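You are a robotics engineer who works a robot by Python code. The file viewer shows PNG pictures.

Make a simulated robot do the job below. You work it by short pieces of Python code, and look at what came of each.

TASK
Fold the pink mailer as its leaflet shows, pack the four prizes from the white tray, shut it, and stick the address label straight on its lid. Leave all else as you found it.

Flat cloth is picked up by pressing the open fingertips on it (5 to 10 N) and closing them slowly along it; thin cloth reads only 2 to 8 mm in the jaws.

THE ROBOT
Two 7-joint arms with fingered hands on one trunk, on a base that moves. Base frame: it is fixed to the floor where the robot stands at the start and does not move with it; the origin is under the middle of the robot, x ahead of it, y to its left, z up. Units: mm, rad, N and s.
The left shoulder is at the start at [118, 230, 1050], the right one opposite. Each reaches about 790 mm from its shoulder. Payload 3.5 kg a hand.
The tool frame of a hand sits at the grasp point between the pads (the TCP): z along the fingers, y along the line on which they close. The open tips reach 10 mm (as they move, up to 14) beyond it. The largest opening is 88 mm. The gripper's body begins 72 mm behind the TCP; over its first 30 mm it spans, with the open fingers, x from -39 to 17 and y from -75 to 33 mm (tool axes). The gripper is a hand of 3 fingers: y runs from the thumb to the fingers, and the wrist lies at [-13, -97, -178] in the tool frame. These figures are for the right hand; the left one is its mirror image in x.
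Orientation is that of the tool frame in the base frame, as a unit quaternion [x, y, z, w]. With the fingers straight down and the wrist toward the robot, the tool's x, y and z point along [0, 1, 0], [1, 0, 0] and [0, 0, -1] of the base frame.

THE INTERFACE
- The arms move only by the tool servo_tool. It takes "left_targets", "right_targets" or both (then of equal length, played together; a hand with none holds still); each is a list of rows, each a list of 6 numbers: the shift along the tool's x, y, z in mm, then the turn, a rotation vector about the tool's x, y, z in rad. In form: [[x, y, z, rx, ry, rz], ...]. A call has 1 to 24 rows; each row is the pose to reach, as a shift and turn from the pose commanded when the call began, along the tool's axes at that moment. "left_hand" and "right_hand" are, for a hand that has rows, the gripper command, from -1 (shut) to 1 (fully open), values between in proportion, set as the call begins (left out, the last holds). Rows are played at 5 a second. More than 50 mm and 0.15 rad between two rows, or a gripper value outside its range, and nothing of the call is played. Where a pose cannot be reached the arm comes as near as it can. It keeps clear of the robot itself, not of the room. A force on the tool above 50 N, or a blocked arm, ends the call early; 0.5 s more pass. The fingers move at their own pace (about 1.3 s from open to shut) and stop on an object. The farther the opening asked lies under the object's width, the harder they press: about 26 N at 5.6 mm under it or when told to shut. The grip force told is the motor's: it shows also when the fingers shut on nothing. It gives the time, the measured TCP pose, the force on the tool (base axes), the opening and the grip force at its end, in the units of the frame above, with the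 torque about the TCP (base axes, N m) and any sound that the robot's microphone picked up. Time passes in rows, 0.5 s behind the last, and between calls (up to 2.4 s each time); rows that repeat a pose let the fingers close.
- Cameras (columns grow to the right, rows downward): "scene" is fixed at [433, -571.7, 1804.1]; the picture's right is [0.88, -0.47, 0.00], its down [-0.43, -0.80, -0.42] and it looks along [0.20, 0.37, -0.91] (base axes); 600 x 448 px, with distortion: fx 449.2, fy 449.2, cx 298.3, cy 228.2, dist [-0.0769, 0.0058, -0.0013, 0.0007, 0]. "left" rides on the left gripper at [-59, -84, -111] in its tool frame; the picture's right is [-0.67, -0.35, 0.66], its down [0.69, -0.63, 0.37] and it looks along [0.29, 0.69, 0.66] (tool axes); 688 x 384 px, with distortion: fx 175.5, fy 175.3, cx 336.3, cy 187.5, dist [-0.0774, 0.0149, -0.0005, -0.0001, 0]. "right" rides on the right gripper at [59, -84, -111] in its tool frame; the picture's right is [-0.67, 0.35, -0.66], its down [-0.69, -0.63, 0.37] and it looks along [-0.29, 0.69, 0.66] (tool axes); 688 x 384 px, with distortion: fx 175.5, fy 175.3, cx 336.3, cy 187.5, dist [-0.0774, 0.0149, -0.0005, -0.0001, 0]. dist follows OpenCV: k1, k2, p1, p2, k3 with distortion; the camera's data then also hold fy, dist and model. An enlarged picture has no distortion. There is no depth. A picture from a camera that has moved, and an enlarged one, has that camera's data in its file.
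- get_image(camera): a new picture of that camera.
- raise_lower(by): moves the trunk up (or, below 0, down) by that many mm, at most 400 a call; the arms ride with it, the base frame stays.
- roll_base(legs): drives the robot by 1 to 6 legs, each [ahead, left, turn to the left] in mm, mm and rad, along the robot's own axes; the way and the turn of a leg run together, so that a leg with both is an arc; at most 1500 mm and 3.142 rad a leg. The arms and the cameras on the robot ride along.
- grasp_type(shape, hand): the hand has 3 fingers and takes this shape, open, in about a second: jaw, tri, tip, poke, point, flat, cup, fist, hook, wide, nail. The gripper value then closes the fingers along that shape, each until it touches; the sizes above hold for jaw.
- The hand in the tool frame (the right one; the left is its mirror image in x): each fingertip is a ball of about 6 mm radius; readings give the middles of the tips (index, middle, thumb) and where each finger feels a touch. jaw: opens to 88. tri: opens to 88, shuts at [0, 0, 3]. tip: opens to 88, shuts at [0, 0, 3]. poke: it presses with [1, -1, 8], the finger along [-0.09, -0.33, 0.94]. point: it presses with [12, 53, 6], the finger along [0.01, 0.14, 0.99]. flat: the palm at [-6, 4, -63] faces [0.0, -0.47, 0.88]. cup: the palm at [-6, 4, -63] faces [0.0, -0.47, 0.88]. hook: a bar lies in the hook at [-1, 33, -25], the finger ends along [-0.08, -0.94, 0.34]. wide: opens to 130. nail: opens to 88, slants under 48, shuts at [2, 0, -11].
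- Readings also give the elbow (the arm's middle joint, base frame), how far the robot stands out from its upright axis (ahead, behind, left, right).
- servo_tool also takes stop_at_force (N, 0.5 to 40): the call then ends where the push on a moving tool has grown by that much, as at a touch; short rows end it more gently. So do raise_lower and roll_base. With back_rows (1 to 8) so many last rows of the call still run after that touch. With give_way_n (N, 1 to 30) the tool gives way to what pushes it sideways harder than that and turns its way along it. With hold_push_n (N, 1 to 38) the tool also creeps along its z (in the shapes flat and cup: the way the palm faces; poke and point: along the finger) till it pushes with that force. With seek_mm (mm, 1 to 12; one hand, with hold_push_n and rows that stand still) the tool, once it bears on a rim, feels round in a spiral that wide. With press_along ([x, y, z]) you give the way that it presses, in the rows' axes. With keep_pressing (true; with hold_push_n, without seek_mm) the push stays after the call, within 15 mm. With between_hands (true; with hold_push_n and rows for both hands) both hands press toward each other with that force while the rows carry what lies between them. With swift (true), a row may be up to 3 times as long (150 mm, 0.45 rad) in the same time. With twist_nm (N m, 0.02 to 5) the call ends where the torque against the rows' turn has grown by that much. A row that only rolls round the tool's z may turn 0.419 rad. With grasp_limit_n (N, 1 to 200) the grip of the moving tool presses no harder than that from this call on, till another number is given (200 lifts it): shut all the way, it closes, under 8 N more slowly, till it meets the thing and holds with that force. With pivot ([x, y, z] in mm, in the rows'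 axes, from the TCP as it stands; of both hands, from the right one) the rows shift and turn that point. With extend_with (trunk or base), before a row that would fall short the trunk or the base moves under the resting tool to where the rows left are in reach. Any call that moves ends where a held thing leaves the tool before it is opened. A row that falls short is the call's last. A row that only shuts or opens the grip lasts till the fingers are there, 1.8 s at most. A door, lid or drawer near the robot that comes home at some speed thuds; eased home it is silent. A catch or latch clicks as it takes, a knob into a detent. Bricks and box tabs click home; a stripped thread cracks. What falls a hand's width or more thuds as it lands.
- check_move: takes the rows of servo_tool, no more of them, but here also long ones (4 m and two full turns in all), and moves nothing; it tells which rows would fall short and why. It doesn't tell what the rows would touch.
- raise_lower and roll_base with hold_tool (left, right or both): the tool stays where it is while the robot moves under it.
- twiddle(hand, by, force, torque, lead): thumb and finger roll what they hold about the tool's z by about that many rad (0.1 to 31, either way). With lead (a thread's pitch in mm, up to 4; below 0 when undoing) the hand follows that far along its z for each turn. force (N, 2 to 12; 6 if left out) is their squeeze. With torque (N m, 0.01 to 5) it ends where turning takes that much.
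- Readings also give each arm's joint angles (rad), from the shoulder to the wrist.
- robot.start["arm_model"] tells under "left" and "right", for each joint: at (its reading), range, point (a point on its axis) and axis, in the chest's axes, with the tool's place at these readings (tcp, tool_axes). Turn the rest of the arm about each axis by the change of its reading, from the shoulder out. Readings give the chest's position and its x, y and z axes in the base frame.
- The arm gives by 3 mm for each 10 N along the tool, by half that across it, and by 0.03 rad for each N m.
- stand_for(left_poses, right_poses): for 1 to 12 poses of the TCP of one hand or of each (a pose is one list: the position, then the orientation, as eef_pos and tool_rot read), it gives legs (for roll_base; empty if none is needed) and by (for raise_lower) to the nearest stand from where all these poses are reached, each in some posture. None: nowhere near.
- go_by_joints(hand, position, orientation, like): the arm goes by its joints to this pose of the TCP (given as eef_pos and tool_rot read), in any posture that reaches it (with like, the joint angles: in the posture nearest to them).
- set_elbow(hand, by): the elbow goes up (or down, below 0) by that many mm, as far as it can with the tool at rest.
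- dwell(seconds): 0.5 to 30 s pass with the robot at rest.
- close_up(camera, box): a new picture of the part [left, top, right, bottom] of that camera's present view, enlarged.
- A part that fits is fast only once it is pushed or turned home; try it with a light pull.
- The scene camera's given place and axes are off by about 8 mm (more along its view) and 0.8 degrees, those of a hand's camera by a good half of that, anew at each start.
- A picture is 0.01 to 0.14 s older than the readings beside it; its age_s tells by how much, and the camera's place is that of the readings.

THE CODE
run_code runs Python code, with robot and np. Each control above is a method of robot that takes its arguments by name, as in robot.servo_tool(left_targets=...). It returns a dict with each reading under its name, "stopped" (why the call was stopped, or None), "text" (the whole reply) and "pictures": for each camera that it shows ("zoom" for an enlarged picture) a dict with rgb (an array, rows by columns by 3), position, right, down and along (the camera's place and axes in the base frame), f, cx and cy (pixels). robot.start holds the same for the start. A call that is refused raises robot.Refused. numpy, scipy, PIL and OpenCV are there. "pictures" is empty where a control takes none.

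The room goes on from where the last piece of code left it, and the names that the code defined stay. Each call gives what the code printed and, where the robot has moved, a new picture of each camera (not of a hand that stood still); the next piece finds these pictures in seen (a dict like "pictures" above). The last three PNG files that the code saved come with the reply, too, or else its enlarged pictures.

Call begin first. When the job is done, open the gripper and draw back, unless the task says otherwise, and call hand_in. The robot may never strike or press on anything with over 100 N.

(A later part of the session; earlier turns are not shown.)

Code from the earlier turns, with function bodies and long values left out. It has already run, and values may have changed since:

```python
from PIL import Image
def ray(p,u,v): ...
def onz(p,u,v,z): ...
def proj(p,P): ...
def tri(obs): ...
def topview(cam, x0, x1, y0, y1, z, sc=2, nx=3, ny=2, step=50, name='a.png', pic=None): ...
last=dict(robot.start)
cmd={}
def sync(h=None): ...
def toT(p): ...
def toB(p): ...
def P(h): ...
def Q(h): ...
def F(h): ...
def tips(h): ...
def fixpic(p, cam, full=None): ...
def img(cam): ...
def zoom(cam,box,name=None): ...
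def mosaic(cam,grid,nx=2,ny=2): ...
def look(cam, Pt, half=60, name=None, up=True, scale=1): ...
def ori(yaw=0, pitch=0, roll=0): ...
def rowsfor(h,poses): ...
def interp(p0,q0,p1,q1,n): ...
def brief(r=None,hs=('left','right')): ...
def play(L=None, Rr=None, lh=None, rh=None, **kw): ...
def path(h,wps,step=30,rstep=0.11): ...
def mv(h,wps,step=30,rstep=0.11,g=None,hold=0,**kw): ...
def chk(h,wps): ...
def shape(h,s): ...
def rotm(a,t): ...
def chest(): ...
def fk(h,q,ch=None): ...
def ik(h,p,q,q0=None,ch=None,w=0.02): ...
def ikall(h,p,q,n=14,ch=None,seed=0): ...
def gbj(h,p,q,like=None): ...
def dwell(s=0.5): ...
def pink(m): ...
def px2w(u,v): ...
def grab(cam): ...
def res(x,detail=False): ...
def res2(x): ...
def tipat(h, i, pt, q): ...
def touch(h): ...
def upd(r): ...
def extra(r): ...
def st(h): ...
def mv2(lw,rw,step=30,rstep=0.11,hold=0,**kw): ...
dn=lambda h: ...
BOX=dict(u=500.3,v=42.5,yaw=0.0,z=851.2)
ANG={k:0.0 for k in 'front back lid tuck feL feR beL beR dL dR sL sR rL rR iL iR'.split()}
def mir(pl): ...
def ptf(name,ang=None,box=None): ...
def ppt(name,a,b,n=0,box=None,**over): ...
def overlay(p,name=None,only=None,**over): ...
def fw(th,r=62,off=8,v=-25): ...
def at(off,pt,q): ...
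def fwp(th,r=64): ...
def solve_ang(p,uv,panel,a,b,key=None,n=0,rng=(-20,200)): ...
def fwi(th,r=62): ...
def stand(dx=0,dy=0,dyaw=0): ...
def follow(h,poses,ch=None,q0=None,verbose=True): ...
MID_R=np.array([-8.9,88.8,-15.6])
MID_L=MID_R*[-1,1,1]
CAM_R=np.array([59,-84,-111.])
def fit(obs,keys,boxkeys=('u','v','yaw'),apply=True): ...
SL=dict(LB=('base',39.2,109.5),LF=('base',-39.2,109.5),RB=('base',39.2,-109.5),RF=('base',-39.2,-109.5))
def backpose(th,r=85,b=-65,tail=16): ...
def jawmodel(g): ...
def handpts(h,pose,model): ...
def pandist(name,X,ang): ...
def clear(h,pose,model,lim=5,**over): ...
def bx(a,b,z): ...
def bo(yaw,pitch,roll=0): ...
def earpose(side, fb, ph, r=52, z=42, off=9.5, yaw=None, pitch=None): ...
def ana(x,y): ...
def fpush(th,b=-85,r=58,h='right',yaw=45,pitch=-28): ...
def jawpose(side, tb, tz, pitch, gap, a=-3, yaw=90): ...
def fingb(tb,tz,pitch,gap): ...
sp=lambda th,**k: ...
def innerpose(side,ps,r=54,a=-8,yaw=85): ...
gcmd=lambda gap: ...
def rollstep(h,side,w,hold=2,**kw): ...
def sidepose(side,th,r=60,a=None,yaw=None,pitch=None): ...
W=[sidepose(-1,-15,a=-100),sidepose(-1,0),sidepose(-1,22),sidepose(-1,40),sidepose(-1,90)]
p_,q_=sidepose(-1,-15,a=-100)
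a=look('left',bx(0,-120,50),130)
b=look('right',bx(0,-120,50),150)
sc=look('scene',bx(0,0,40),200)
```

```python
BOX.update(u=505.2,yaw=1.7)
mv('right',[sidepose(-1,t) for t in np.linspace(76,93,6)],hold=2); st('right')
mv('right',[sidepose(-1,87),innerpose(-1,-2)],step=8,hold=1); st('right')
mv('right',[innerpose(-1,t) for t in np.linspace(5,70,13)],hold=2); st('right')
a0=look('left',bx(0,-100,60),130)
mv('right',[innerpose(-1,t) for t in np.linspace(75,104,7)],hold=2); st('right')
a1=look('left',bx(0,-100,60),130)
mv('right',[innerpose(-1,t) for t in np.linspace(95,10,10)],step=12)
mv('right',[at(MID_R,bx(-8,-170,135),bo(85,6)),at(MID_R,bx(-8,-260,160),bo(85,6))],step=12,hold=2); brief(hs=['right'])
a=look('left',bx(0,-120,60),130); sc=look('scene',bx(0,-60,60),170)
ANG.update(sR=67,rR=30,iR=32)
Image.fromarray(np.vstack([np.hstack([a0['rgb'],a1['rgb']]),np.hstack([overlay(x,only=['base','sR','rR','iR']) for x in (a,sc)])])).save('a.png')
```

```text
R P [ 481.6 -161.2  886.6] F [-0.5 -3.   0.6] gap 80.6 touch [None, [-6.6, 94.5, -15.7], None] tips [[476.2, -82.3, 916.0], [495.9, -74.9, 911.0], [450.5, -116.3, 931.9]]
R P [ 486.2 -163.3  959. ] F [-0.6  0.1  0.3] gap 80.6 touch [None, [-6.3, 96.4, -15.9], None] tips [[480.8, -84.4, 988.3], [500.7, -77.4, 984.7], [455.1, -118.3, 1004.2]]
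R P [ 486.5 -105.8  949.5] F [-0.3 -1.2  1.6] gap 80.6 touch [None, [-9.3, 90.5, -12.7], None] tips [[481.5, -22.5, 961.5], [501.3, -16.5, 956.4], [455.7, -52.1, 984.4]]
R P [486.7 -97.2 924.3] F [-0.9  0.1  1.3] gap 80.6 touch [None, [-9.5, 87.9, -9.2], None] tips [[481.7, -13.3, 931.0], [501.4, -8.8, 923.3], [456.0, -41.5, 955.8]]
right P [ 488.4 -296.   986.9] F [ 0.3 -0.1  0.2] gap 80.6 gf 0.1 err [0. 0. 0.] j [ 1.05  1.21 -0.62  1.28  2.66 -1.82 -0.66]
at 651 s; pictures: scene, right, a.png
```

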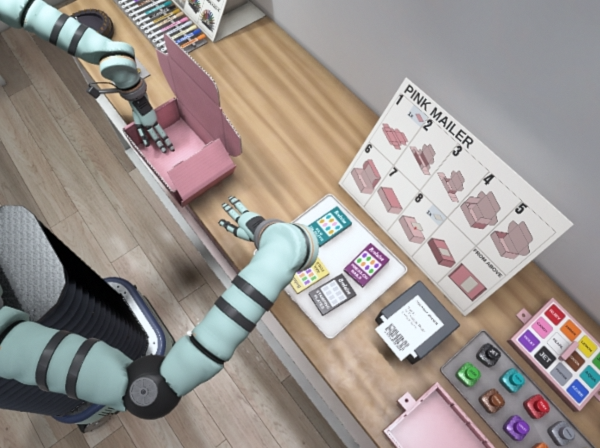

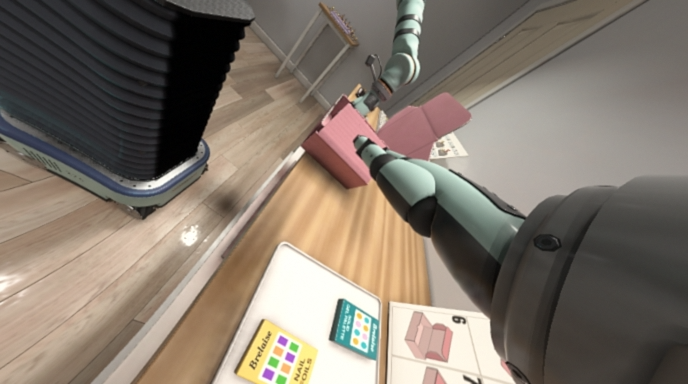

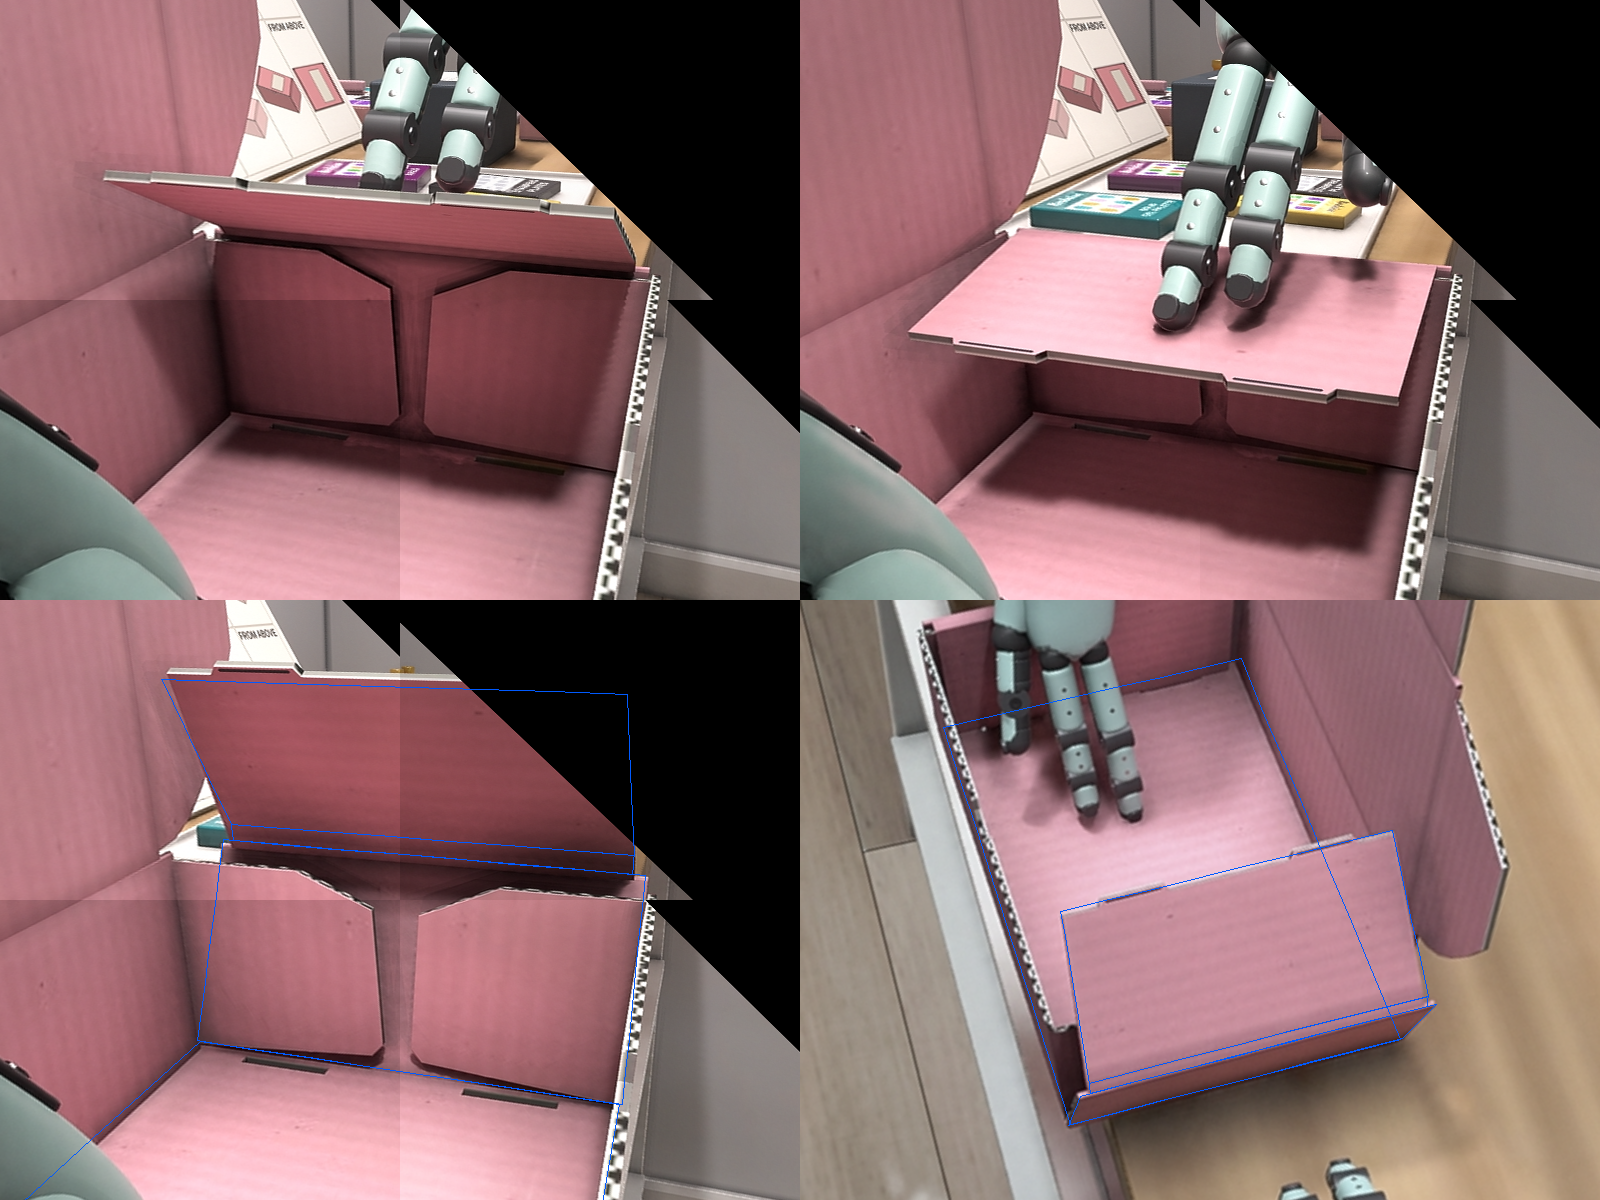

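```python
fit([(a,(286,466),*SL['RB']),(a,(510,499),*SL['RF']),(sc,(637,404),'sR',75.5,-189.5,-3),(sc,(270,524),'base',-74.5,-115.5,-3),(sc,(432,71),'base',70,107)],['sR'])
mv('right',[([420,-340,1090],bo(80,10))])
shape('right','jaw')
pt=([420,-340,1090],bo(85,25))
x,e=ik('right',*pt,[1.3,1.4,-1.3,1.4,-0.9,1.5,1.0]); print(x,e)
gbj('right',*pt,x); brief(hs=['right'])
w0=(200,55,50,70); p_,q_=jawpose(-1,*w0)
print((p_+q_.apply(CAM_R)).round(),(p_+q_.apply([-13,-97,-178])).round())
mv('right',[(p_+[0,-30,50],q_)],g=gcmd(70),hold=1)
mv('right',[p_],step=15,hold=1); brief(hs=['right'])
mv('right',[jawpose(-1,170,54,50,70),jawpose(-1,145,56,47,70),jawpose(-1,127,56,43,70)],step=5,hold=2); st('right')
for w in [(125.5,56,32,64),(125.5,54,20,59),(125.5,50,8,52),(125.5,42,0,43)]: rollstep('right',-1,w)
a=look('left',bx(0,-100,50),130); b=look('right',bx(-20,-110,50),130)
Image.fromarray(np.hstack([overlay(x,only=['base','sR','rR','iR'],sR=90,rR=67,iR=67) for x in (a,b)])).save('a.png')
```

```text
{'u': 503.7, 'v': 51.0, 'yaw': 2.0, 'sR': 67.9} res [1.  0.7 0.9 1.1 0.1]
[ 1.37  1.64 -1.24  1.34 -0.83  1.8   1.02] 9.015668754125229e-05
right P [ 420.4 -341.5 1089.2] F [-0.4 -0.1  0.2] gap 84.7 gf 0.1 err [0. 0. 0.] j [ 1.34  1.66 -1.2   1.36 -0.83  1.79  1.04]
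[ 453. -265.  947.] [ 527. -322.  980.]
right P [ 506.  -123.2  939.1] F [-0.  -0.6  0.6] gap 70.0 gf 0.0 err [0. 0. 0.] j [ 1.13  0.95 -1.14  1.09 -0.54  1.48  0.86]
R P [502.2 -48.9 936.9] F [ 0.1 -0.5  0.4] gap 70.1 touch None tips [[496.0, -16.4, 962.7], [509.8, -16.6, 962.9], [503.5, -76.8, 906.1]]
(125.5, 56, 32, 64) F [ 0.3 -3.8  0.8] gap 42.4 gf 1.8 [None, [-7.9, 26.5, 9.2], [0.4, -25.3, 5.2]]
(125.5, 54, 20, 59) F [ 0.  -0.3  0.8] gap 58.1 gf 0.1 [None, [-10.3, 36.9, 10.1], None]
(125.5, 50, 8, 52) F [-0.6 -0.5  1.6] gap 52.6 gf 0.0 [None, [-12.2, 32.0, 10.4], None]
(125.5, 42, 0, 43) F [-0.5  2.6  0.5] gap 43.8 gf 0.1 [[4.8, 24.5, 7.5], [-9.8, 26.9, 9.7], None]
at 677 s; pictures: scene, right, a.png
```

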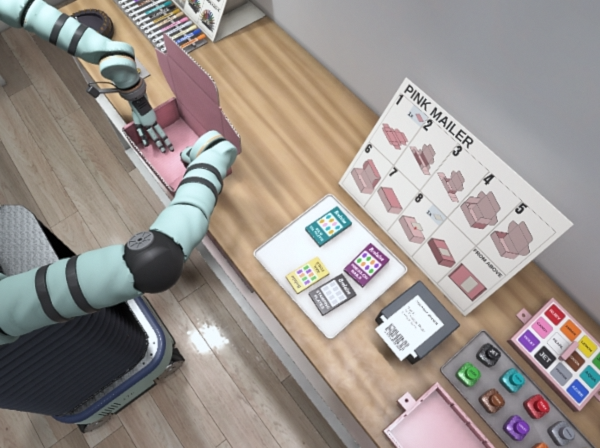

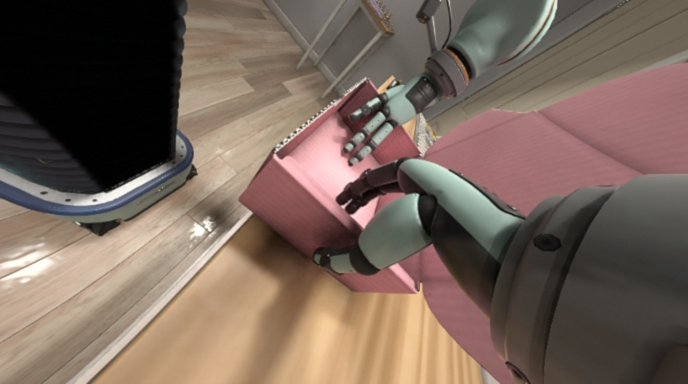

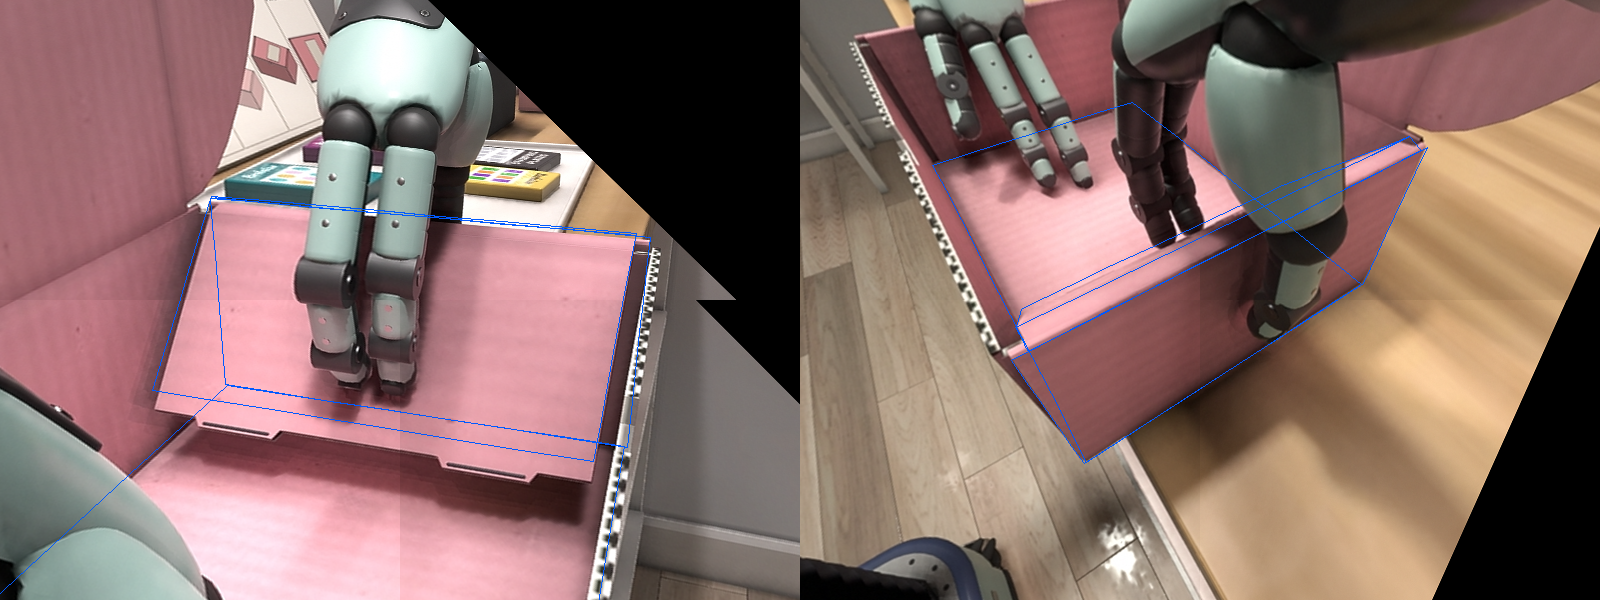

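```python
for w in [(124.5,35,0,32),(124.5,30,0,22)]: rollstep('right',-1,w,grasp_limit_n=15)
mv('right',[None],g=-1,hold=6,grasp_limit_n=20); st('right'); print(last['right_grip_force'])
a0=look('left',bx(0,-100,30),110)
mv('right',[None],g=gcmd(29),hold=4); sync('right')
tgt=bx(-3,-112,19.5); mv('right',[[cmd['right'][0][0],cmd['right'][0][1],tgt[2]]],step=2,hold=1,stop_at_force=8); st('right')
mv('right',[tgt],step=2,hold=1,stop_at_force=8); st('right')
r=mv('right',[None],g=-1,hold=10,grasp_limit_n=200); st('right'); print(last['right_grip_force']); st('left')
a=look('left',bx(0,-100,30),110)
Image.fromarray(np.hstack([a0['rgb'],a['rgb']])).save('a.png')
```

```text
(124.5, 35, 0, 32) F [0.  0.7 1.5] gap 27.5 gf 2.1 [[5.0, 16.1, 5.3], [-9.1, 16.0, 5.3], [0.4, -14.2, 1.9]]
STOPPED stopped in row 2 (right hand): the held thing left the tool; the commanded pose is now the measured one
(124.5, 30, 0, 22) F [0.9 0.9 2.1] gap 22.1 gf 5.9 [[5.4, 13.1, 4.3], [-8.3, 12.8, 4.2], [-0.4, -10.3, 2.0]]
R P [503.8 -55.3 885.1] F [ 0.6 -2.4  1.7] gap 20.1 touch [[6.4, 12.1, 4.6], [-10.4, 12.6, 4.3], [0.5, -11.8, 1.7]] tips [[498.0, -40.2, 882.3], [512.1, -38.8, 882.8], [504.4, -69.9, 883.3]]
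19.9
R P [503.3 -54.4 872.4] F [-0.6  0.7  1.9] gap 29.5 touch [[5.9, 14.8, 4.6], [-9.4, 15.1, 4.0], [0.1, -11.7, 2.0]] tips [[494.9, -35.1, 870.4], [511.6, -34.2, 869.4], [503.8, -73.1, 870.7]]
R P [505.  -59.4 874.1] F [-1.   7.2  3.6] gap 30.8 touch [[5.1, 18.7, 4.9], [-8.6, 18.7, 4.9], None] tips [[499.2, -36.6, 870.3], [512.8, -36.0, 870.2], [505.9, -81.7, 870.7]]
  >> heard: click, click
R P [504.9 -64.7 871.2] F [ 0.2 -4.4 -0.6] gap 14.2 touch [[4.2, 10.0, 1.4], [-9.4, 9.4, 0.6], [0.5, 0.2, 0.2]] tips [[500.5, -52.4, 870.0], [513.2, -50.7, 870.3], [504.9, -68.2, 871.6]]
25.5
L P [479.5 173.6 877. ] F [ 0.2  1.2 13.9] gap 0.0 touch [None, [7.8, 90.5, -11.8], None] tips [[481.7, 90.4, 863.7], [501.4, 89.0, 857.2], [453.9, 110.1, 895.6]]
at 694 s; pictures: scene, right, a.png
```

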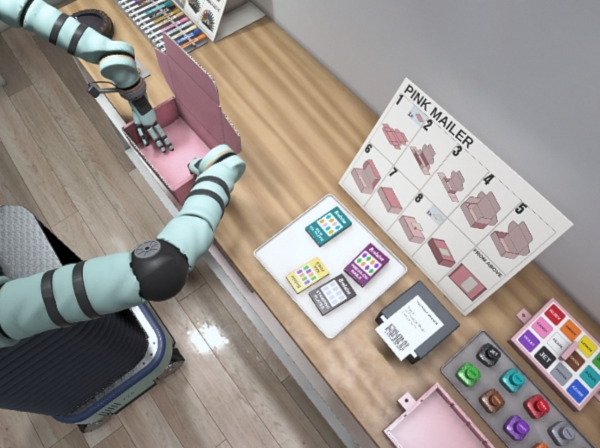

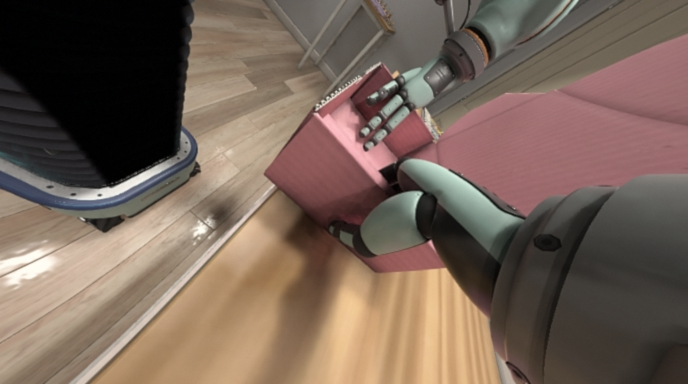

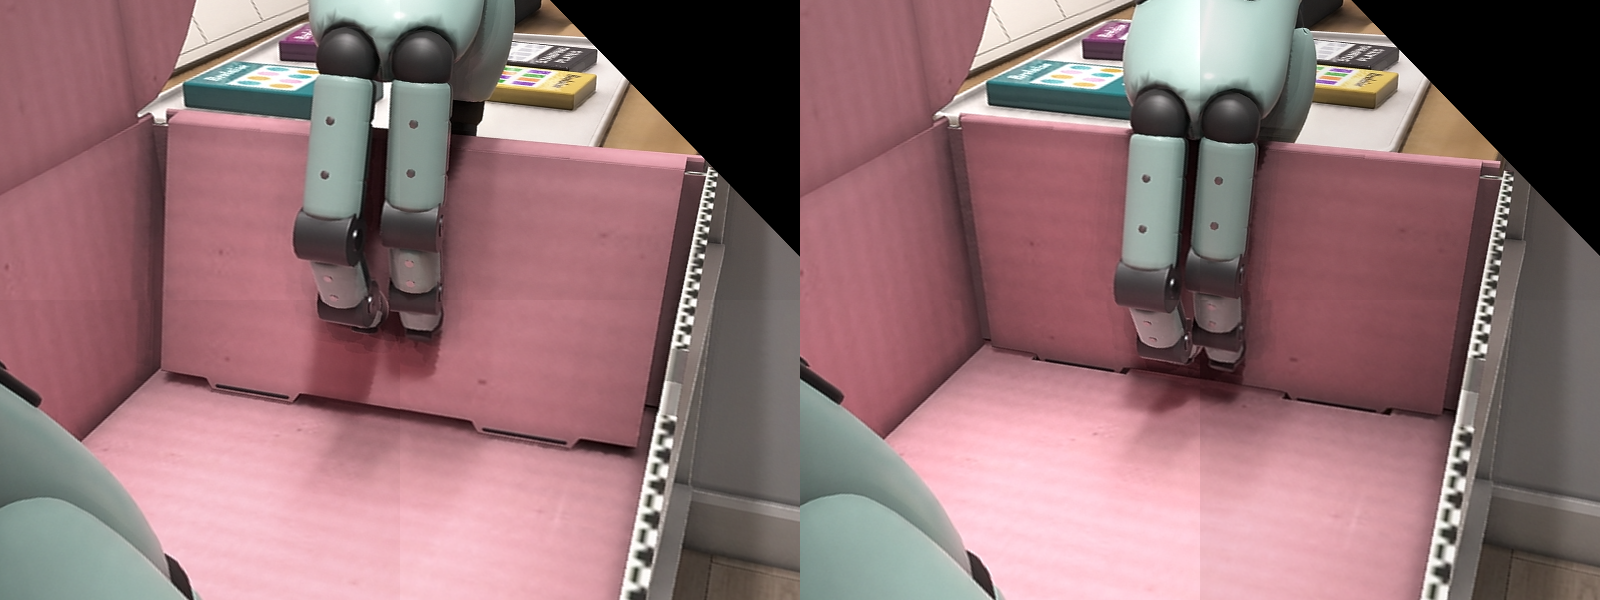

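```python
mv('right',[None],g=gcmd(36),hold=5); sync('right')
mv('right',[bx(0,-113,50)],step=8,hold=1)
a=look('left',bx(-39,-108,5),35); b=look('left',bx(39,-108,5),35)
Image.fromarray(np.hstack([a['rgb'],b['rgb']])).save('a.png')
ANG.update(sR=90,rR=90,iR=90)
sync('left'); mv('left',[cmd['left'][0]+[0,0,20],cmd['left'][0]+[-15,20,130],cmd['left'][0]+[-50,120,170]],step=15)
mv('right',[None],g=-1,hold=7,grasp_limit_n=18); st('right')
mv('right',[(cmd['right'][0]+[58,-15,0],ori(90,0))],step=6,hold=1); st('right')
mv('right',[None],g=gcmd(40),hold=5)
mv('right',[cmd['right'][0]+[0,0,70],([430,-250,1060],ori(50,0))],step=20)
BOX.update(u=BOX['u']+62,v=BOX['v']-15,yaw=0)
sc=look('scene',bx(0,0,60),240); overlay(sc,'b.png')
```

```text
>> heard: click, click, click, click
R P [507.7 -58.  904.6] F [-0.1  0.3  0.1] gap 4.8 touch [[1.0, 3.1, 3.2], [-6.9, 1.3, 2.5], [1.4, -7.1, 1.3]] tips [[506.3, -52.2, 901.8], [517.1, -52.7, 902.1], [505.5, -68.3, 902.6]]
R P [565.9 -74.9 901.5] F [-0.1 -0.2  0.2] gap 4.4 touch [[7.5, 2.6, 2.8], [-9.9, 4.1, 2.8], [0.7, -6.7, 1.9]] tips [[558.3, -69.6, 898.3], [575.0, -67.9, 899.1], [566.7, -84.6, 899.7]]
at 717 s; pictures: scene, right, left, a.png, b.png
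```

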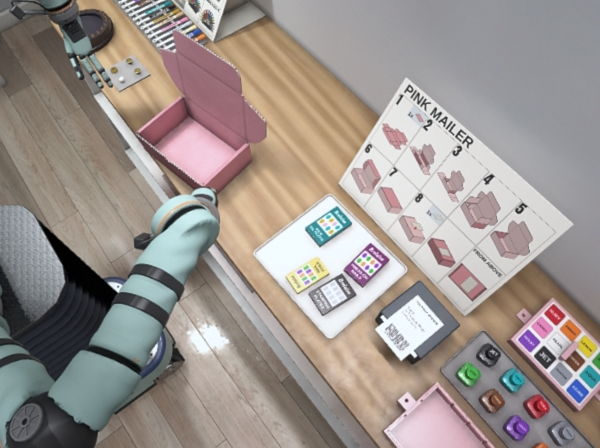

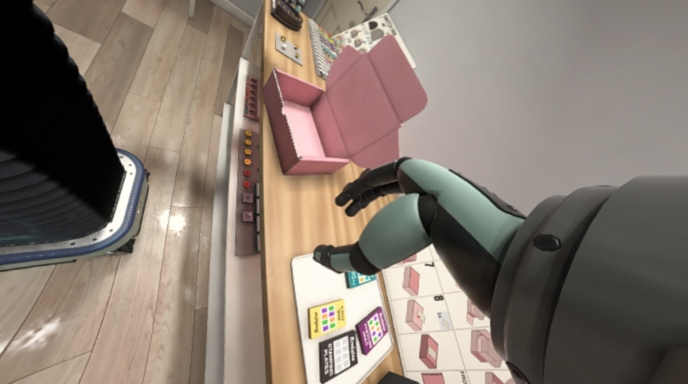

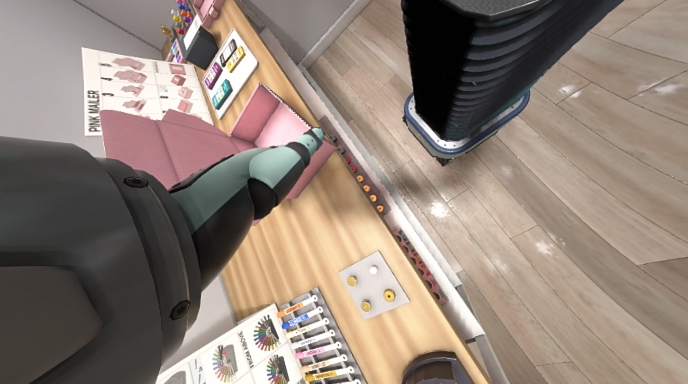

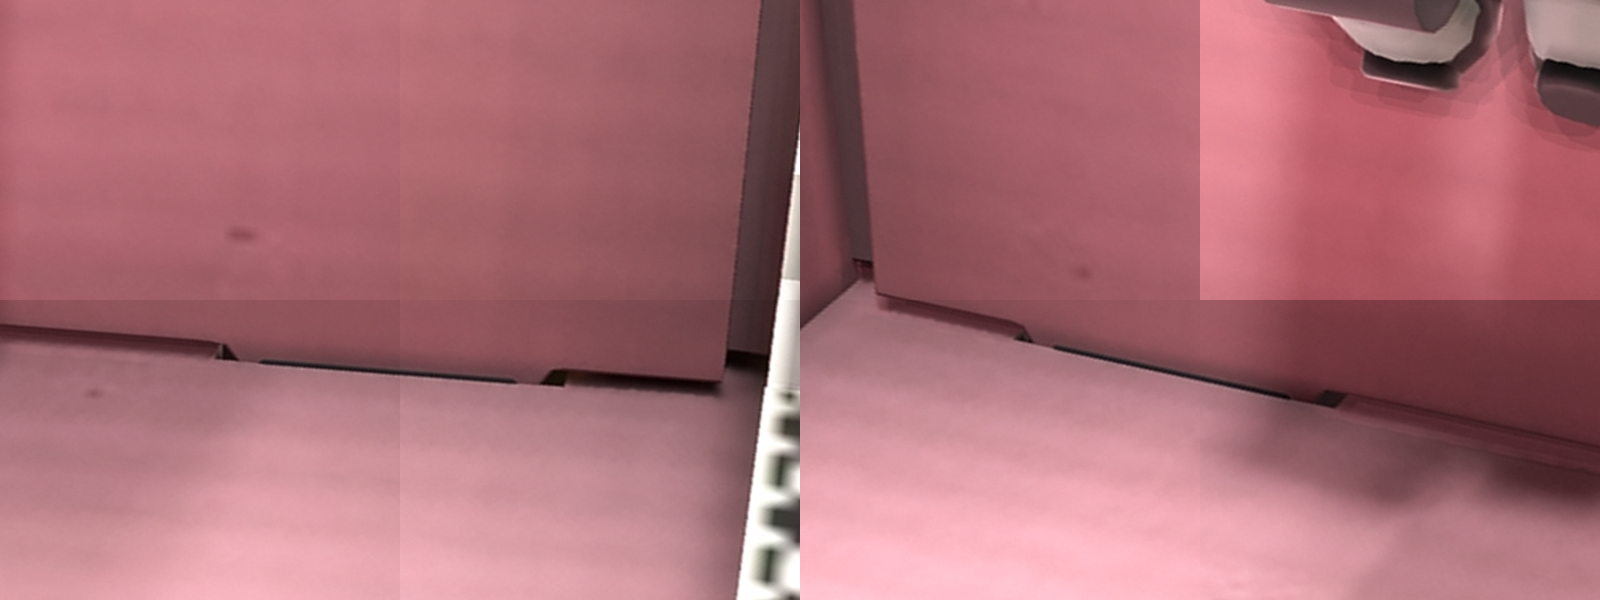

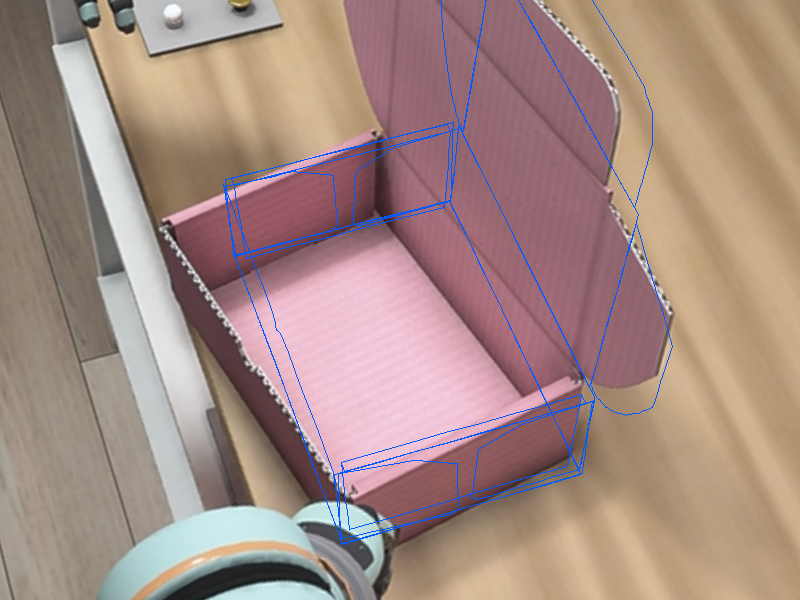

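```python
BOX['yaw']=10
fit([(sc,(164,221),'sL',-75.5,189.5,-3),(sc,(374,129),'sL',75.5,189.5,-3),(sc,(582,386),'sR',75.5,-189.5,-3),(sc,(357,504),'sR',-75.5,-189.5,-3),(sc,(609,190),'lid',292,-105.2)],['lid'])
shape('right','flat')
qL=ori(-25,-25); qR=ori(25,-25)
uL=bx(-88,105,0)[0]; vc=BOX['v']; print(uL,bx(-88,-105,0))
mv2([at(MID_L,[uL-20,vc+90,960],qL)],[at(MID_R,[uL+10,vc-105,960],qR)])
mv2([at(MID_L,[uL-20,vc+90,872],qL)],[at(MID_R,[uL+10,vc-105,872],qR)],step=15)
mv2([at(MID_L,[487,vc+90,872],qL)],[at(MID_R,[487,vc-105,872],qR)],step=4,hold=1); st('left'); st('right')
mv2([at(MID_L,[450,vc+90,890],qL)],[at(MID_R,[450,vc-105,890],qR)],step=12)
mv2([([400,230,1040],ori(-40,-5))],[([370,-330,1050],ori(30,-5))])
BOX.update(u=575,yaw=0)
sc=look('scene',bx(0,0,60),240); overlay(sc,'b.png')
m=topview('scene',430,830,-720,-220,866,sc=2.6,nx=3,ny=2,name='a.png',step=25)
```

```text
{'u': 542.8, 'v': 31.9, 'yaw': 12.2, 'lid': -0.7} res [2.  0.7 1.8 1.4 2.5]
434.58907982230744 [478.97 -89.29 852.3 ]
  >> left hand out of reach, approached as far as the arm can: row 10 (row 10: joint 5, 7 at its end (1 is at the shoulder); short by 9.0 mm and 0.052 rad)
  >> left hand out of reach, approached as far as the arm can: row 1 (row 1: joint 5, 7 at its end (1 is at the shoulder); short by 7.0 mm and 0.017 rad)
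  >> right hand out of reach, approached as far as the arm can: row 3 (row 3: joint 5, 7 at its end (1 is at the shoulder); short by 5.0 mm and 0.017 rad)
Traceback (most recent call last):
  File "code91", line 9, in <module>
    mv2([at(MID_L,[487,vc+90,872],qL)],[at(MID_R,[487,vc-105,872],qR)],step=4,hold=1); st('left'); st('right')
    ~~~^^^^^^^^^^^^^^^^^^^^^^^^^^^^^^^^^^^^^^^^^^^^^^^^^^^^^^^^^^^^^^^^^^^^^^^^^^^^^^
  File "code24", line 8, in mv2
    return play(L=A+[A[-1]]*hold,Rr=B+[B[-1]]*hold,**kw)
  File "code8", line 85, in play
    r=upd(robot.servo_tool(**a)); extra(r)
          ~~~~~~~~~~~~~~~~^^^^^
Refused: row 1 steps farther than a row can; nothing moved
at 723 s; pictures: scene, right, left
```

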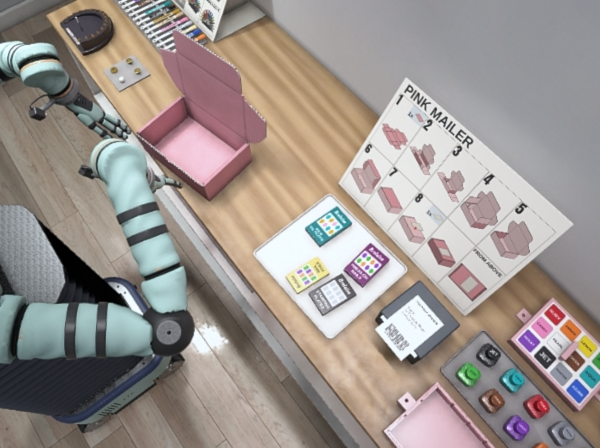

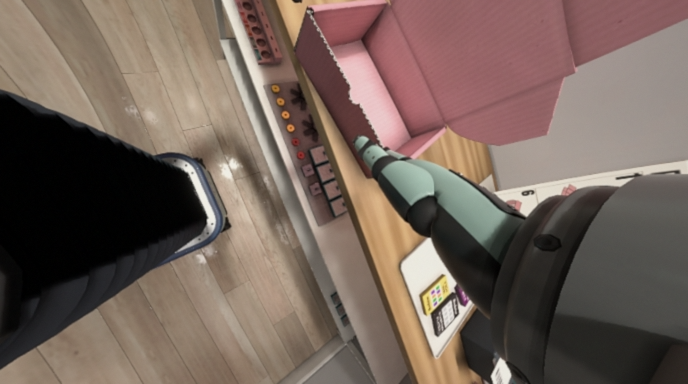

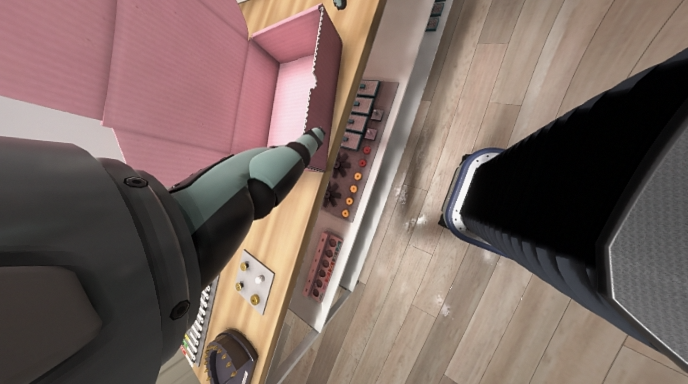

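```python
class Short(Exception): pass
def play(L=None,Rr=None,lh=None,rh=None,ok=False,**kw):
    n=max(len(L or []),len(Rr or []))
    if L: L=L+[L[-1]]*(n-len(L))
    if Rr: Rr=Rr+[Rr[-1]]*(n-len(Rr))
    for i in range(0,n,24):
        a=dict(kw)
        if L:
            a['left_targets']=rowsfor('left',L[i:i+24])
            if lh is not None: a['left_hand']=lh
        if Rr:
            a['right_targets']=rowsfor('right',Rr[i:i+24])
            if rh is not None: a['right_hand']=rh
        r=upd(robot.servo_tool(**a)); extra(r); short='out of reach' in r['text']
        for h,X in (('left',L),('right',Rr)):
            if X:
                tgt=X[i:i+24][-1]
                if short or r['stopped'] or 'hold_push_n' in kw or np.linalg.norm(P(h)-tgt[0])>8 or np.linalg.norm(F(h))<2.0: sync(h)
                else: cmd[h]=(np.array(tgt[0],float),tgt[1])
        if short and not ok: brief(); raise Short()
        if r['stopped']:
            print('STOPPED',r['stopped'][:110])
            if 'stop_at_force' not in kw and not ok and 'held thing' not in r['stopped']: brief(); raise Short()
            break
    return r
def mv2(lw,rw,step=30,rstep=0.11,hold=0,**kw):
    A=path('left',lw,step,rstep); B=path('right',rw,step,rstep)
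    if len(lw)==1 and len(rw)==1:
        n=max(len(A),len(B)); A=interp(*cmd['left'],*A[-1],n); B=interp(*cmd['right'],*B[-1],n)
    return play(L=A+[A[-1]]*hold,Rr=B+[B[-1]]*hold,**kw)
sync(); brief()
mv2([([380,300,1060],ori(-55,-10))],[([380,-270,1060],ori(55,-10))],ok=True); brief()
for h in ('left','right'):
    x,e=ik(h,*cmd[h],[1.3,1.3,-1.0,2.0,2.0,-1.4,0.3]); print(x,e); gbj(h,*cmd[h],x)
brief()
```

```text
left P [345.9 157.4 971.6] F [-0.  -0.7  1. ] gap 0.0 gf 0.1 err [0. 0. 0.] j [ 1.09  0.79 -0.63  2.17 -2.86  2.48  3.02]
right P [ 365.5 -104.9  966.4] F [-0.4 -0.  -0.4] gap 80.7 gf 0.1 err [0. 0. 0.] j [ 1.07  0.81 -0.62  2.12 -2.85  2.44  3.02]
left P [ 378.7  300.5 1057.7] F [ 0.6 -0.2  0.1] gap 0.0 gf 0.0 err [0. 0. 0.] j [ 0.83  1.14 -0.08  2.05 -2.3   2.19  2.32]
right P [ 380.1 -271.  1060.3] F [-0.5 -0.1  0.1] gap 80.7 gf 0.0 err [0. 0. 0.] j [ 0.75  1.19  0.02  2.   -2.29  2.23  2.2 ]
[ 1.32  1.63 -0.9   2.06  2.33 -1.42  0.23] 0.00012859298855330157
[ 1.28  1.71 -0.9   2.02  2.4  -1.41  0.09] 0.0002031888730638906
left P [ 378.1  298.9 1059. ] F [-0.9  0.1  0.4] gap 0.0 gf 0.1 err [-1.3 -1.1  1.1] j [ 1.26  1.62 -0.84  2.07  2.32 -1.43  0.25]
right P [ 380.6 -270.9 1060.2] F [0.5 0.9 0.4] gap 80.7 gf 0.0 err [0. 0. 0.] j [ 1.19  1.71 -0.8   2.03  2.4  -1.43  0.11]
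at 735 s; pictures: scene, right, left
```

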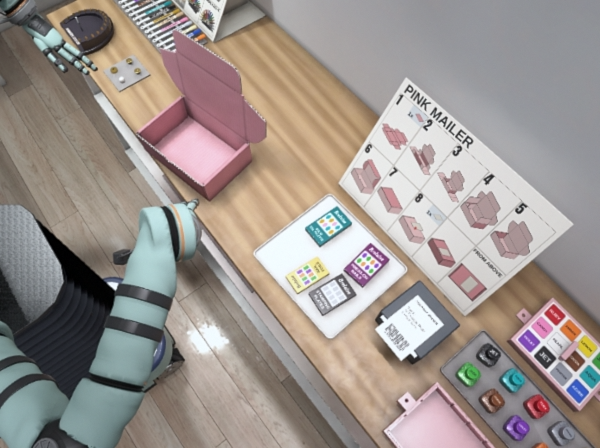

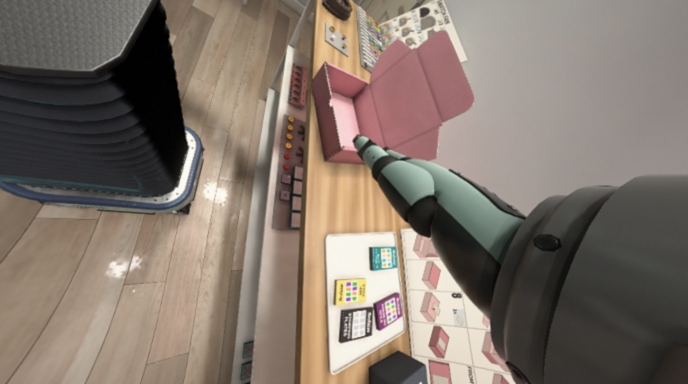

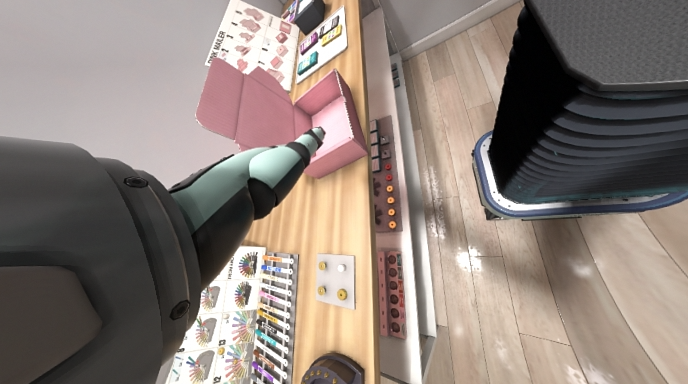

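```python
mv2([at(MID_L,[uL-20,vc+90,960],qL)],[at(MID_R,[uL+10,vc-105,960],qR)])
mv2([at(MID_L,[uL-20,vc+90,872],qL)],[at(MID_R,[uL+10,vc-105,872],qR)],step=15)
mv2([at(MID_L,[487,vc+90,872],qL)],[at(MID_R,[487,vc-105,872],qR)],step=4,hold=1); st('left'); st('right')
mv2([at(MID_L,[450,vc+90,890],qL)],[at(MID_R,[450,vc-105,890],qR)],step=12)
mv2([([400,230,1040],ori(-40,-5))],[([330,-150,1050],ori(30,-5))])
BOX.update(u=575,yaw=0)
sc=look('scene',bx(0,0,60),240); overlay(sc,'b.png')
m=topview('scene',430,830,-720,-220,866,sc=2.6,nx=3,ny=2,name='a.png',step=25)
```

```text
L P [405.1 150.9 893.1] F [ 0.  -0.4  0.1] gap 0.0 touch None tips [[475.5, 107.6, 876.7], [488.4, 122.4, 869.9], [445.2, 94.8, 909.7]]
R P [ 406.3 -101.4  896.3] F [-0.2  0.3 -0.5] gap 80.7 touch None tips [[476.0, -58.0, 881.0], [489.2, -72.0, 873.5], [446.7, -45.9, 912.5]]
at 748 s; pictures: scene, right, left, b.png, a.png
```

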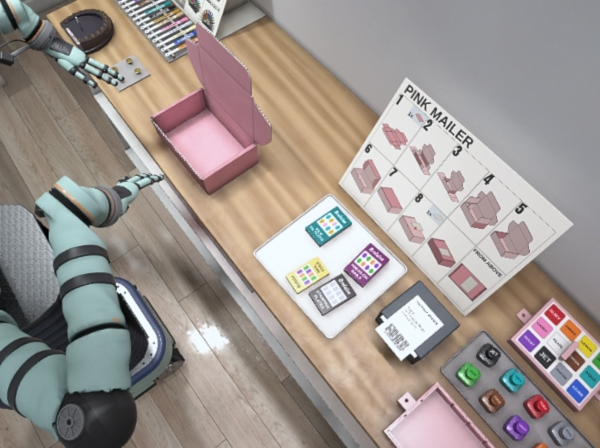

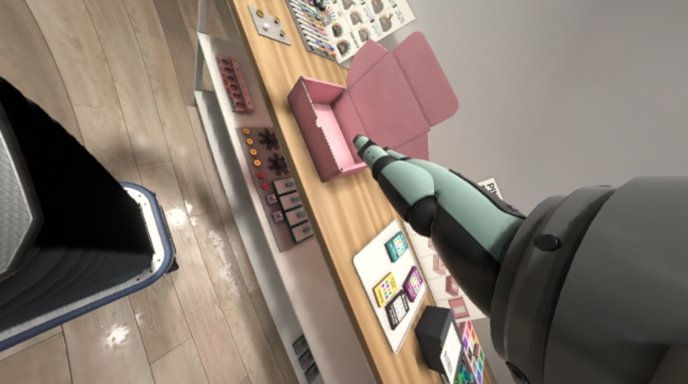

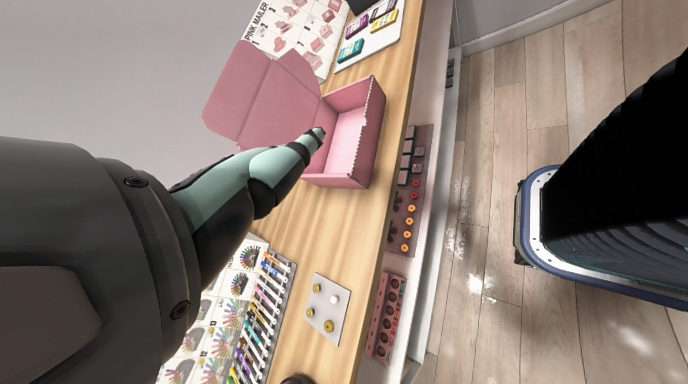

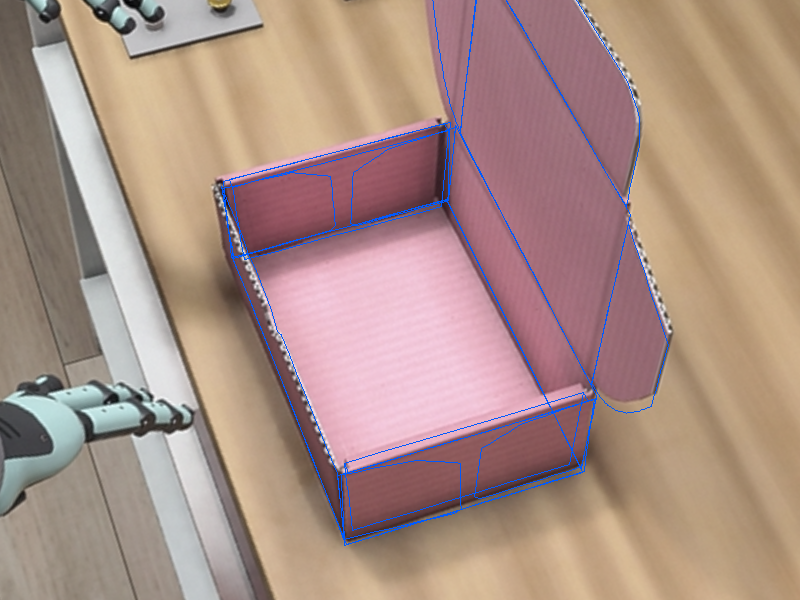

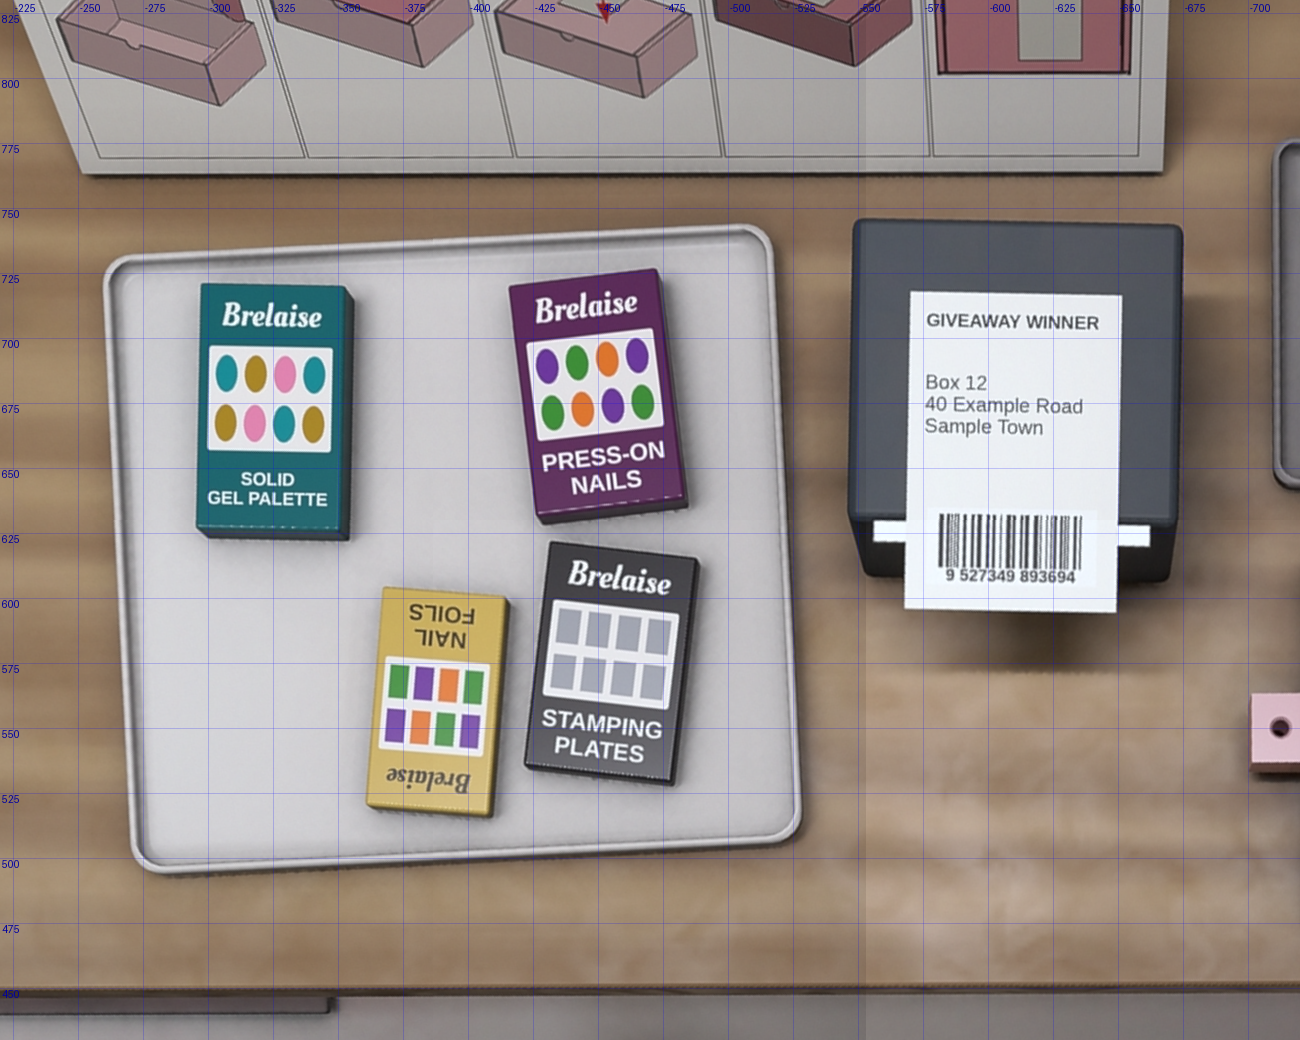

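```python
fit([(sc,(219,179),'sL',-75.5,189.5,-3),(sc,(439,118),'sL',75.5,189.5,-3),(sc,(590,394),'sR',75.5,-189.5,-3),(sc,(346,473),'sR',-75.5,-189.5,-3),(sc,(626,205),'lid',292,-105.2),(sc,(346,541),'base',-74.5,-115.5,-3)],['lid'])
mv2([([300,340,1060],ori(-40,-10))],[([370,-200,1060],ori(50,-5))])
r=upd(robot.roll_base(legs=[[125,-200,0]])); extra(r); sync(); print(last['robot x, y, heading'])
shape('right','jaw')
mv('right',[([560,-520,1000],ori(60,0))],g=1,hold=2); brief()
b=look('right',[620,-390,860],170,scale=1.5); Image.fromarray(b['rgb']).save('a.png')
```

```text
{'u': 573.8, 'v': 36.1, 'yaw': 1.1, 'lid': -0.5} res [2.9 2.4 2.4 1.5 0.4 1.2]
[108.2, -152.0, 0.178]
left P [ 421.4  143.2 1060.6] F [0.6 0.5 0.4] gap 0.0 gf 0.0 err [ 0.7  0.6 -1.4] j [ 1.19  2.09 -0.86  2.35  2.37 -1.15  0.25]
right P [ 561.7 -520.7 1000.4] F [-0.1  0.2  0.3] gap 86.2 gf 0.1 err [0. 0. 0.] j [ 0.97  1.64 -0.81  1.74  2.48 -1.21 -0.46]
at 755 s; pictures: scene, right, left, a.png
```

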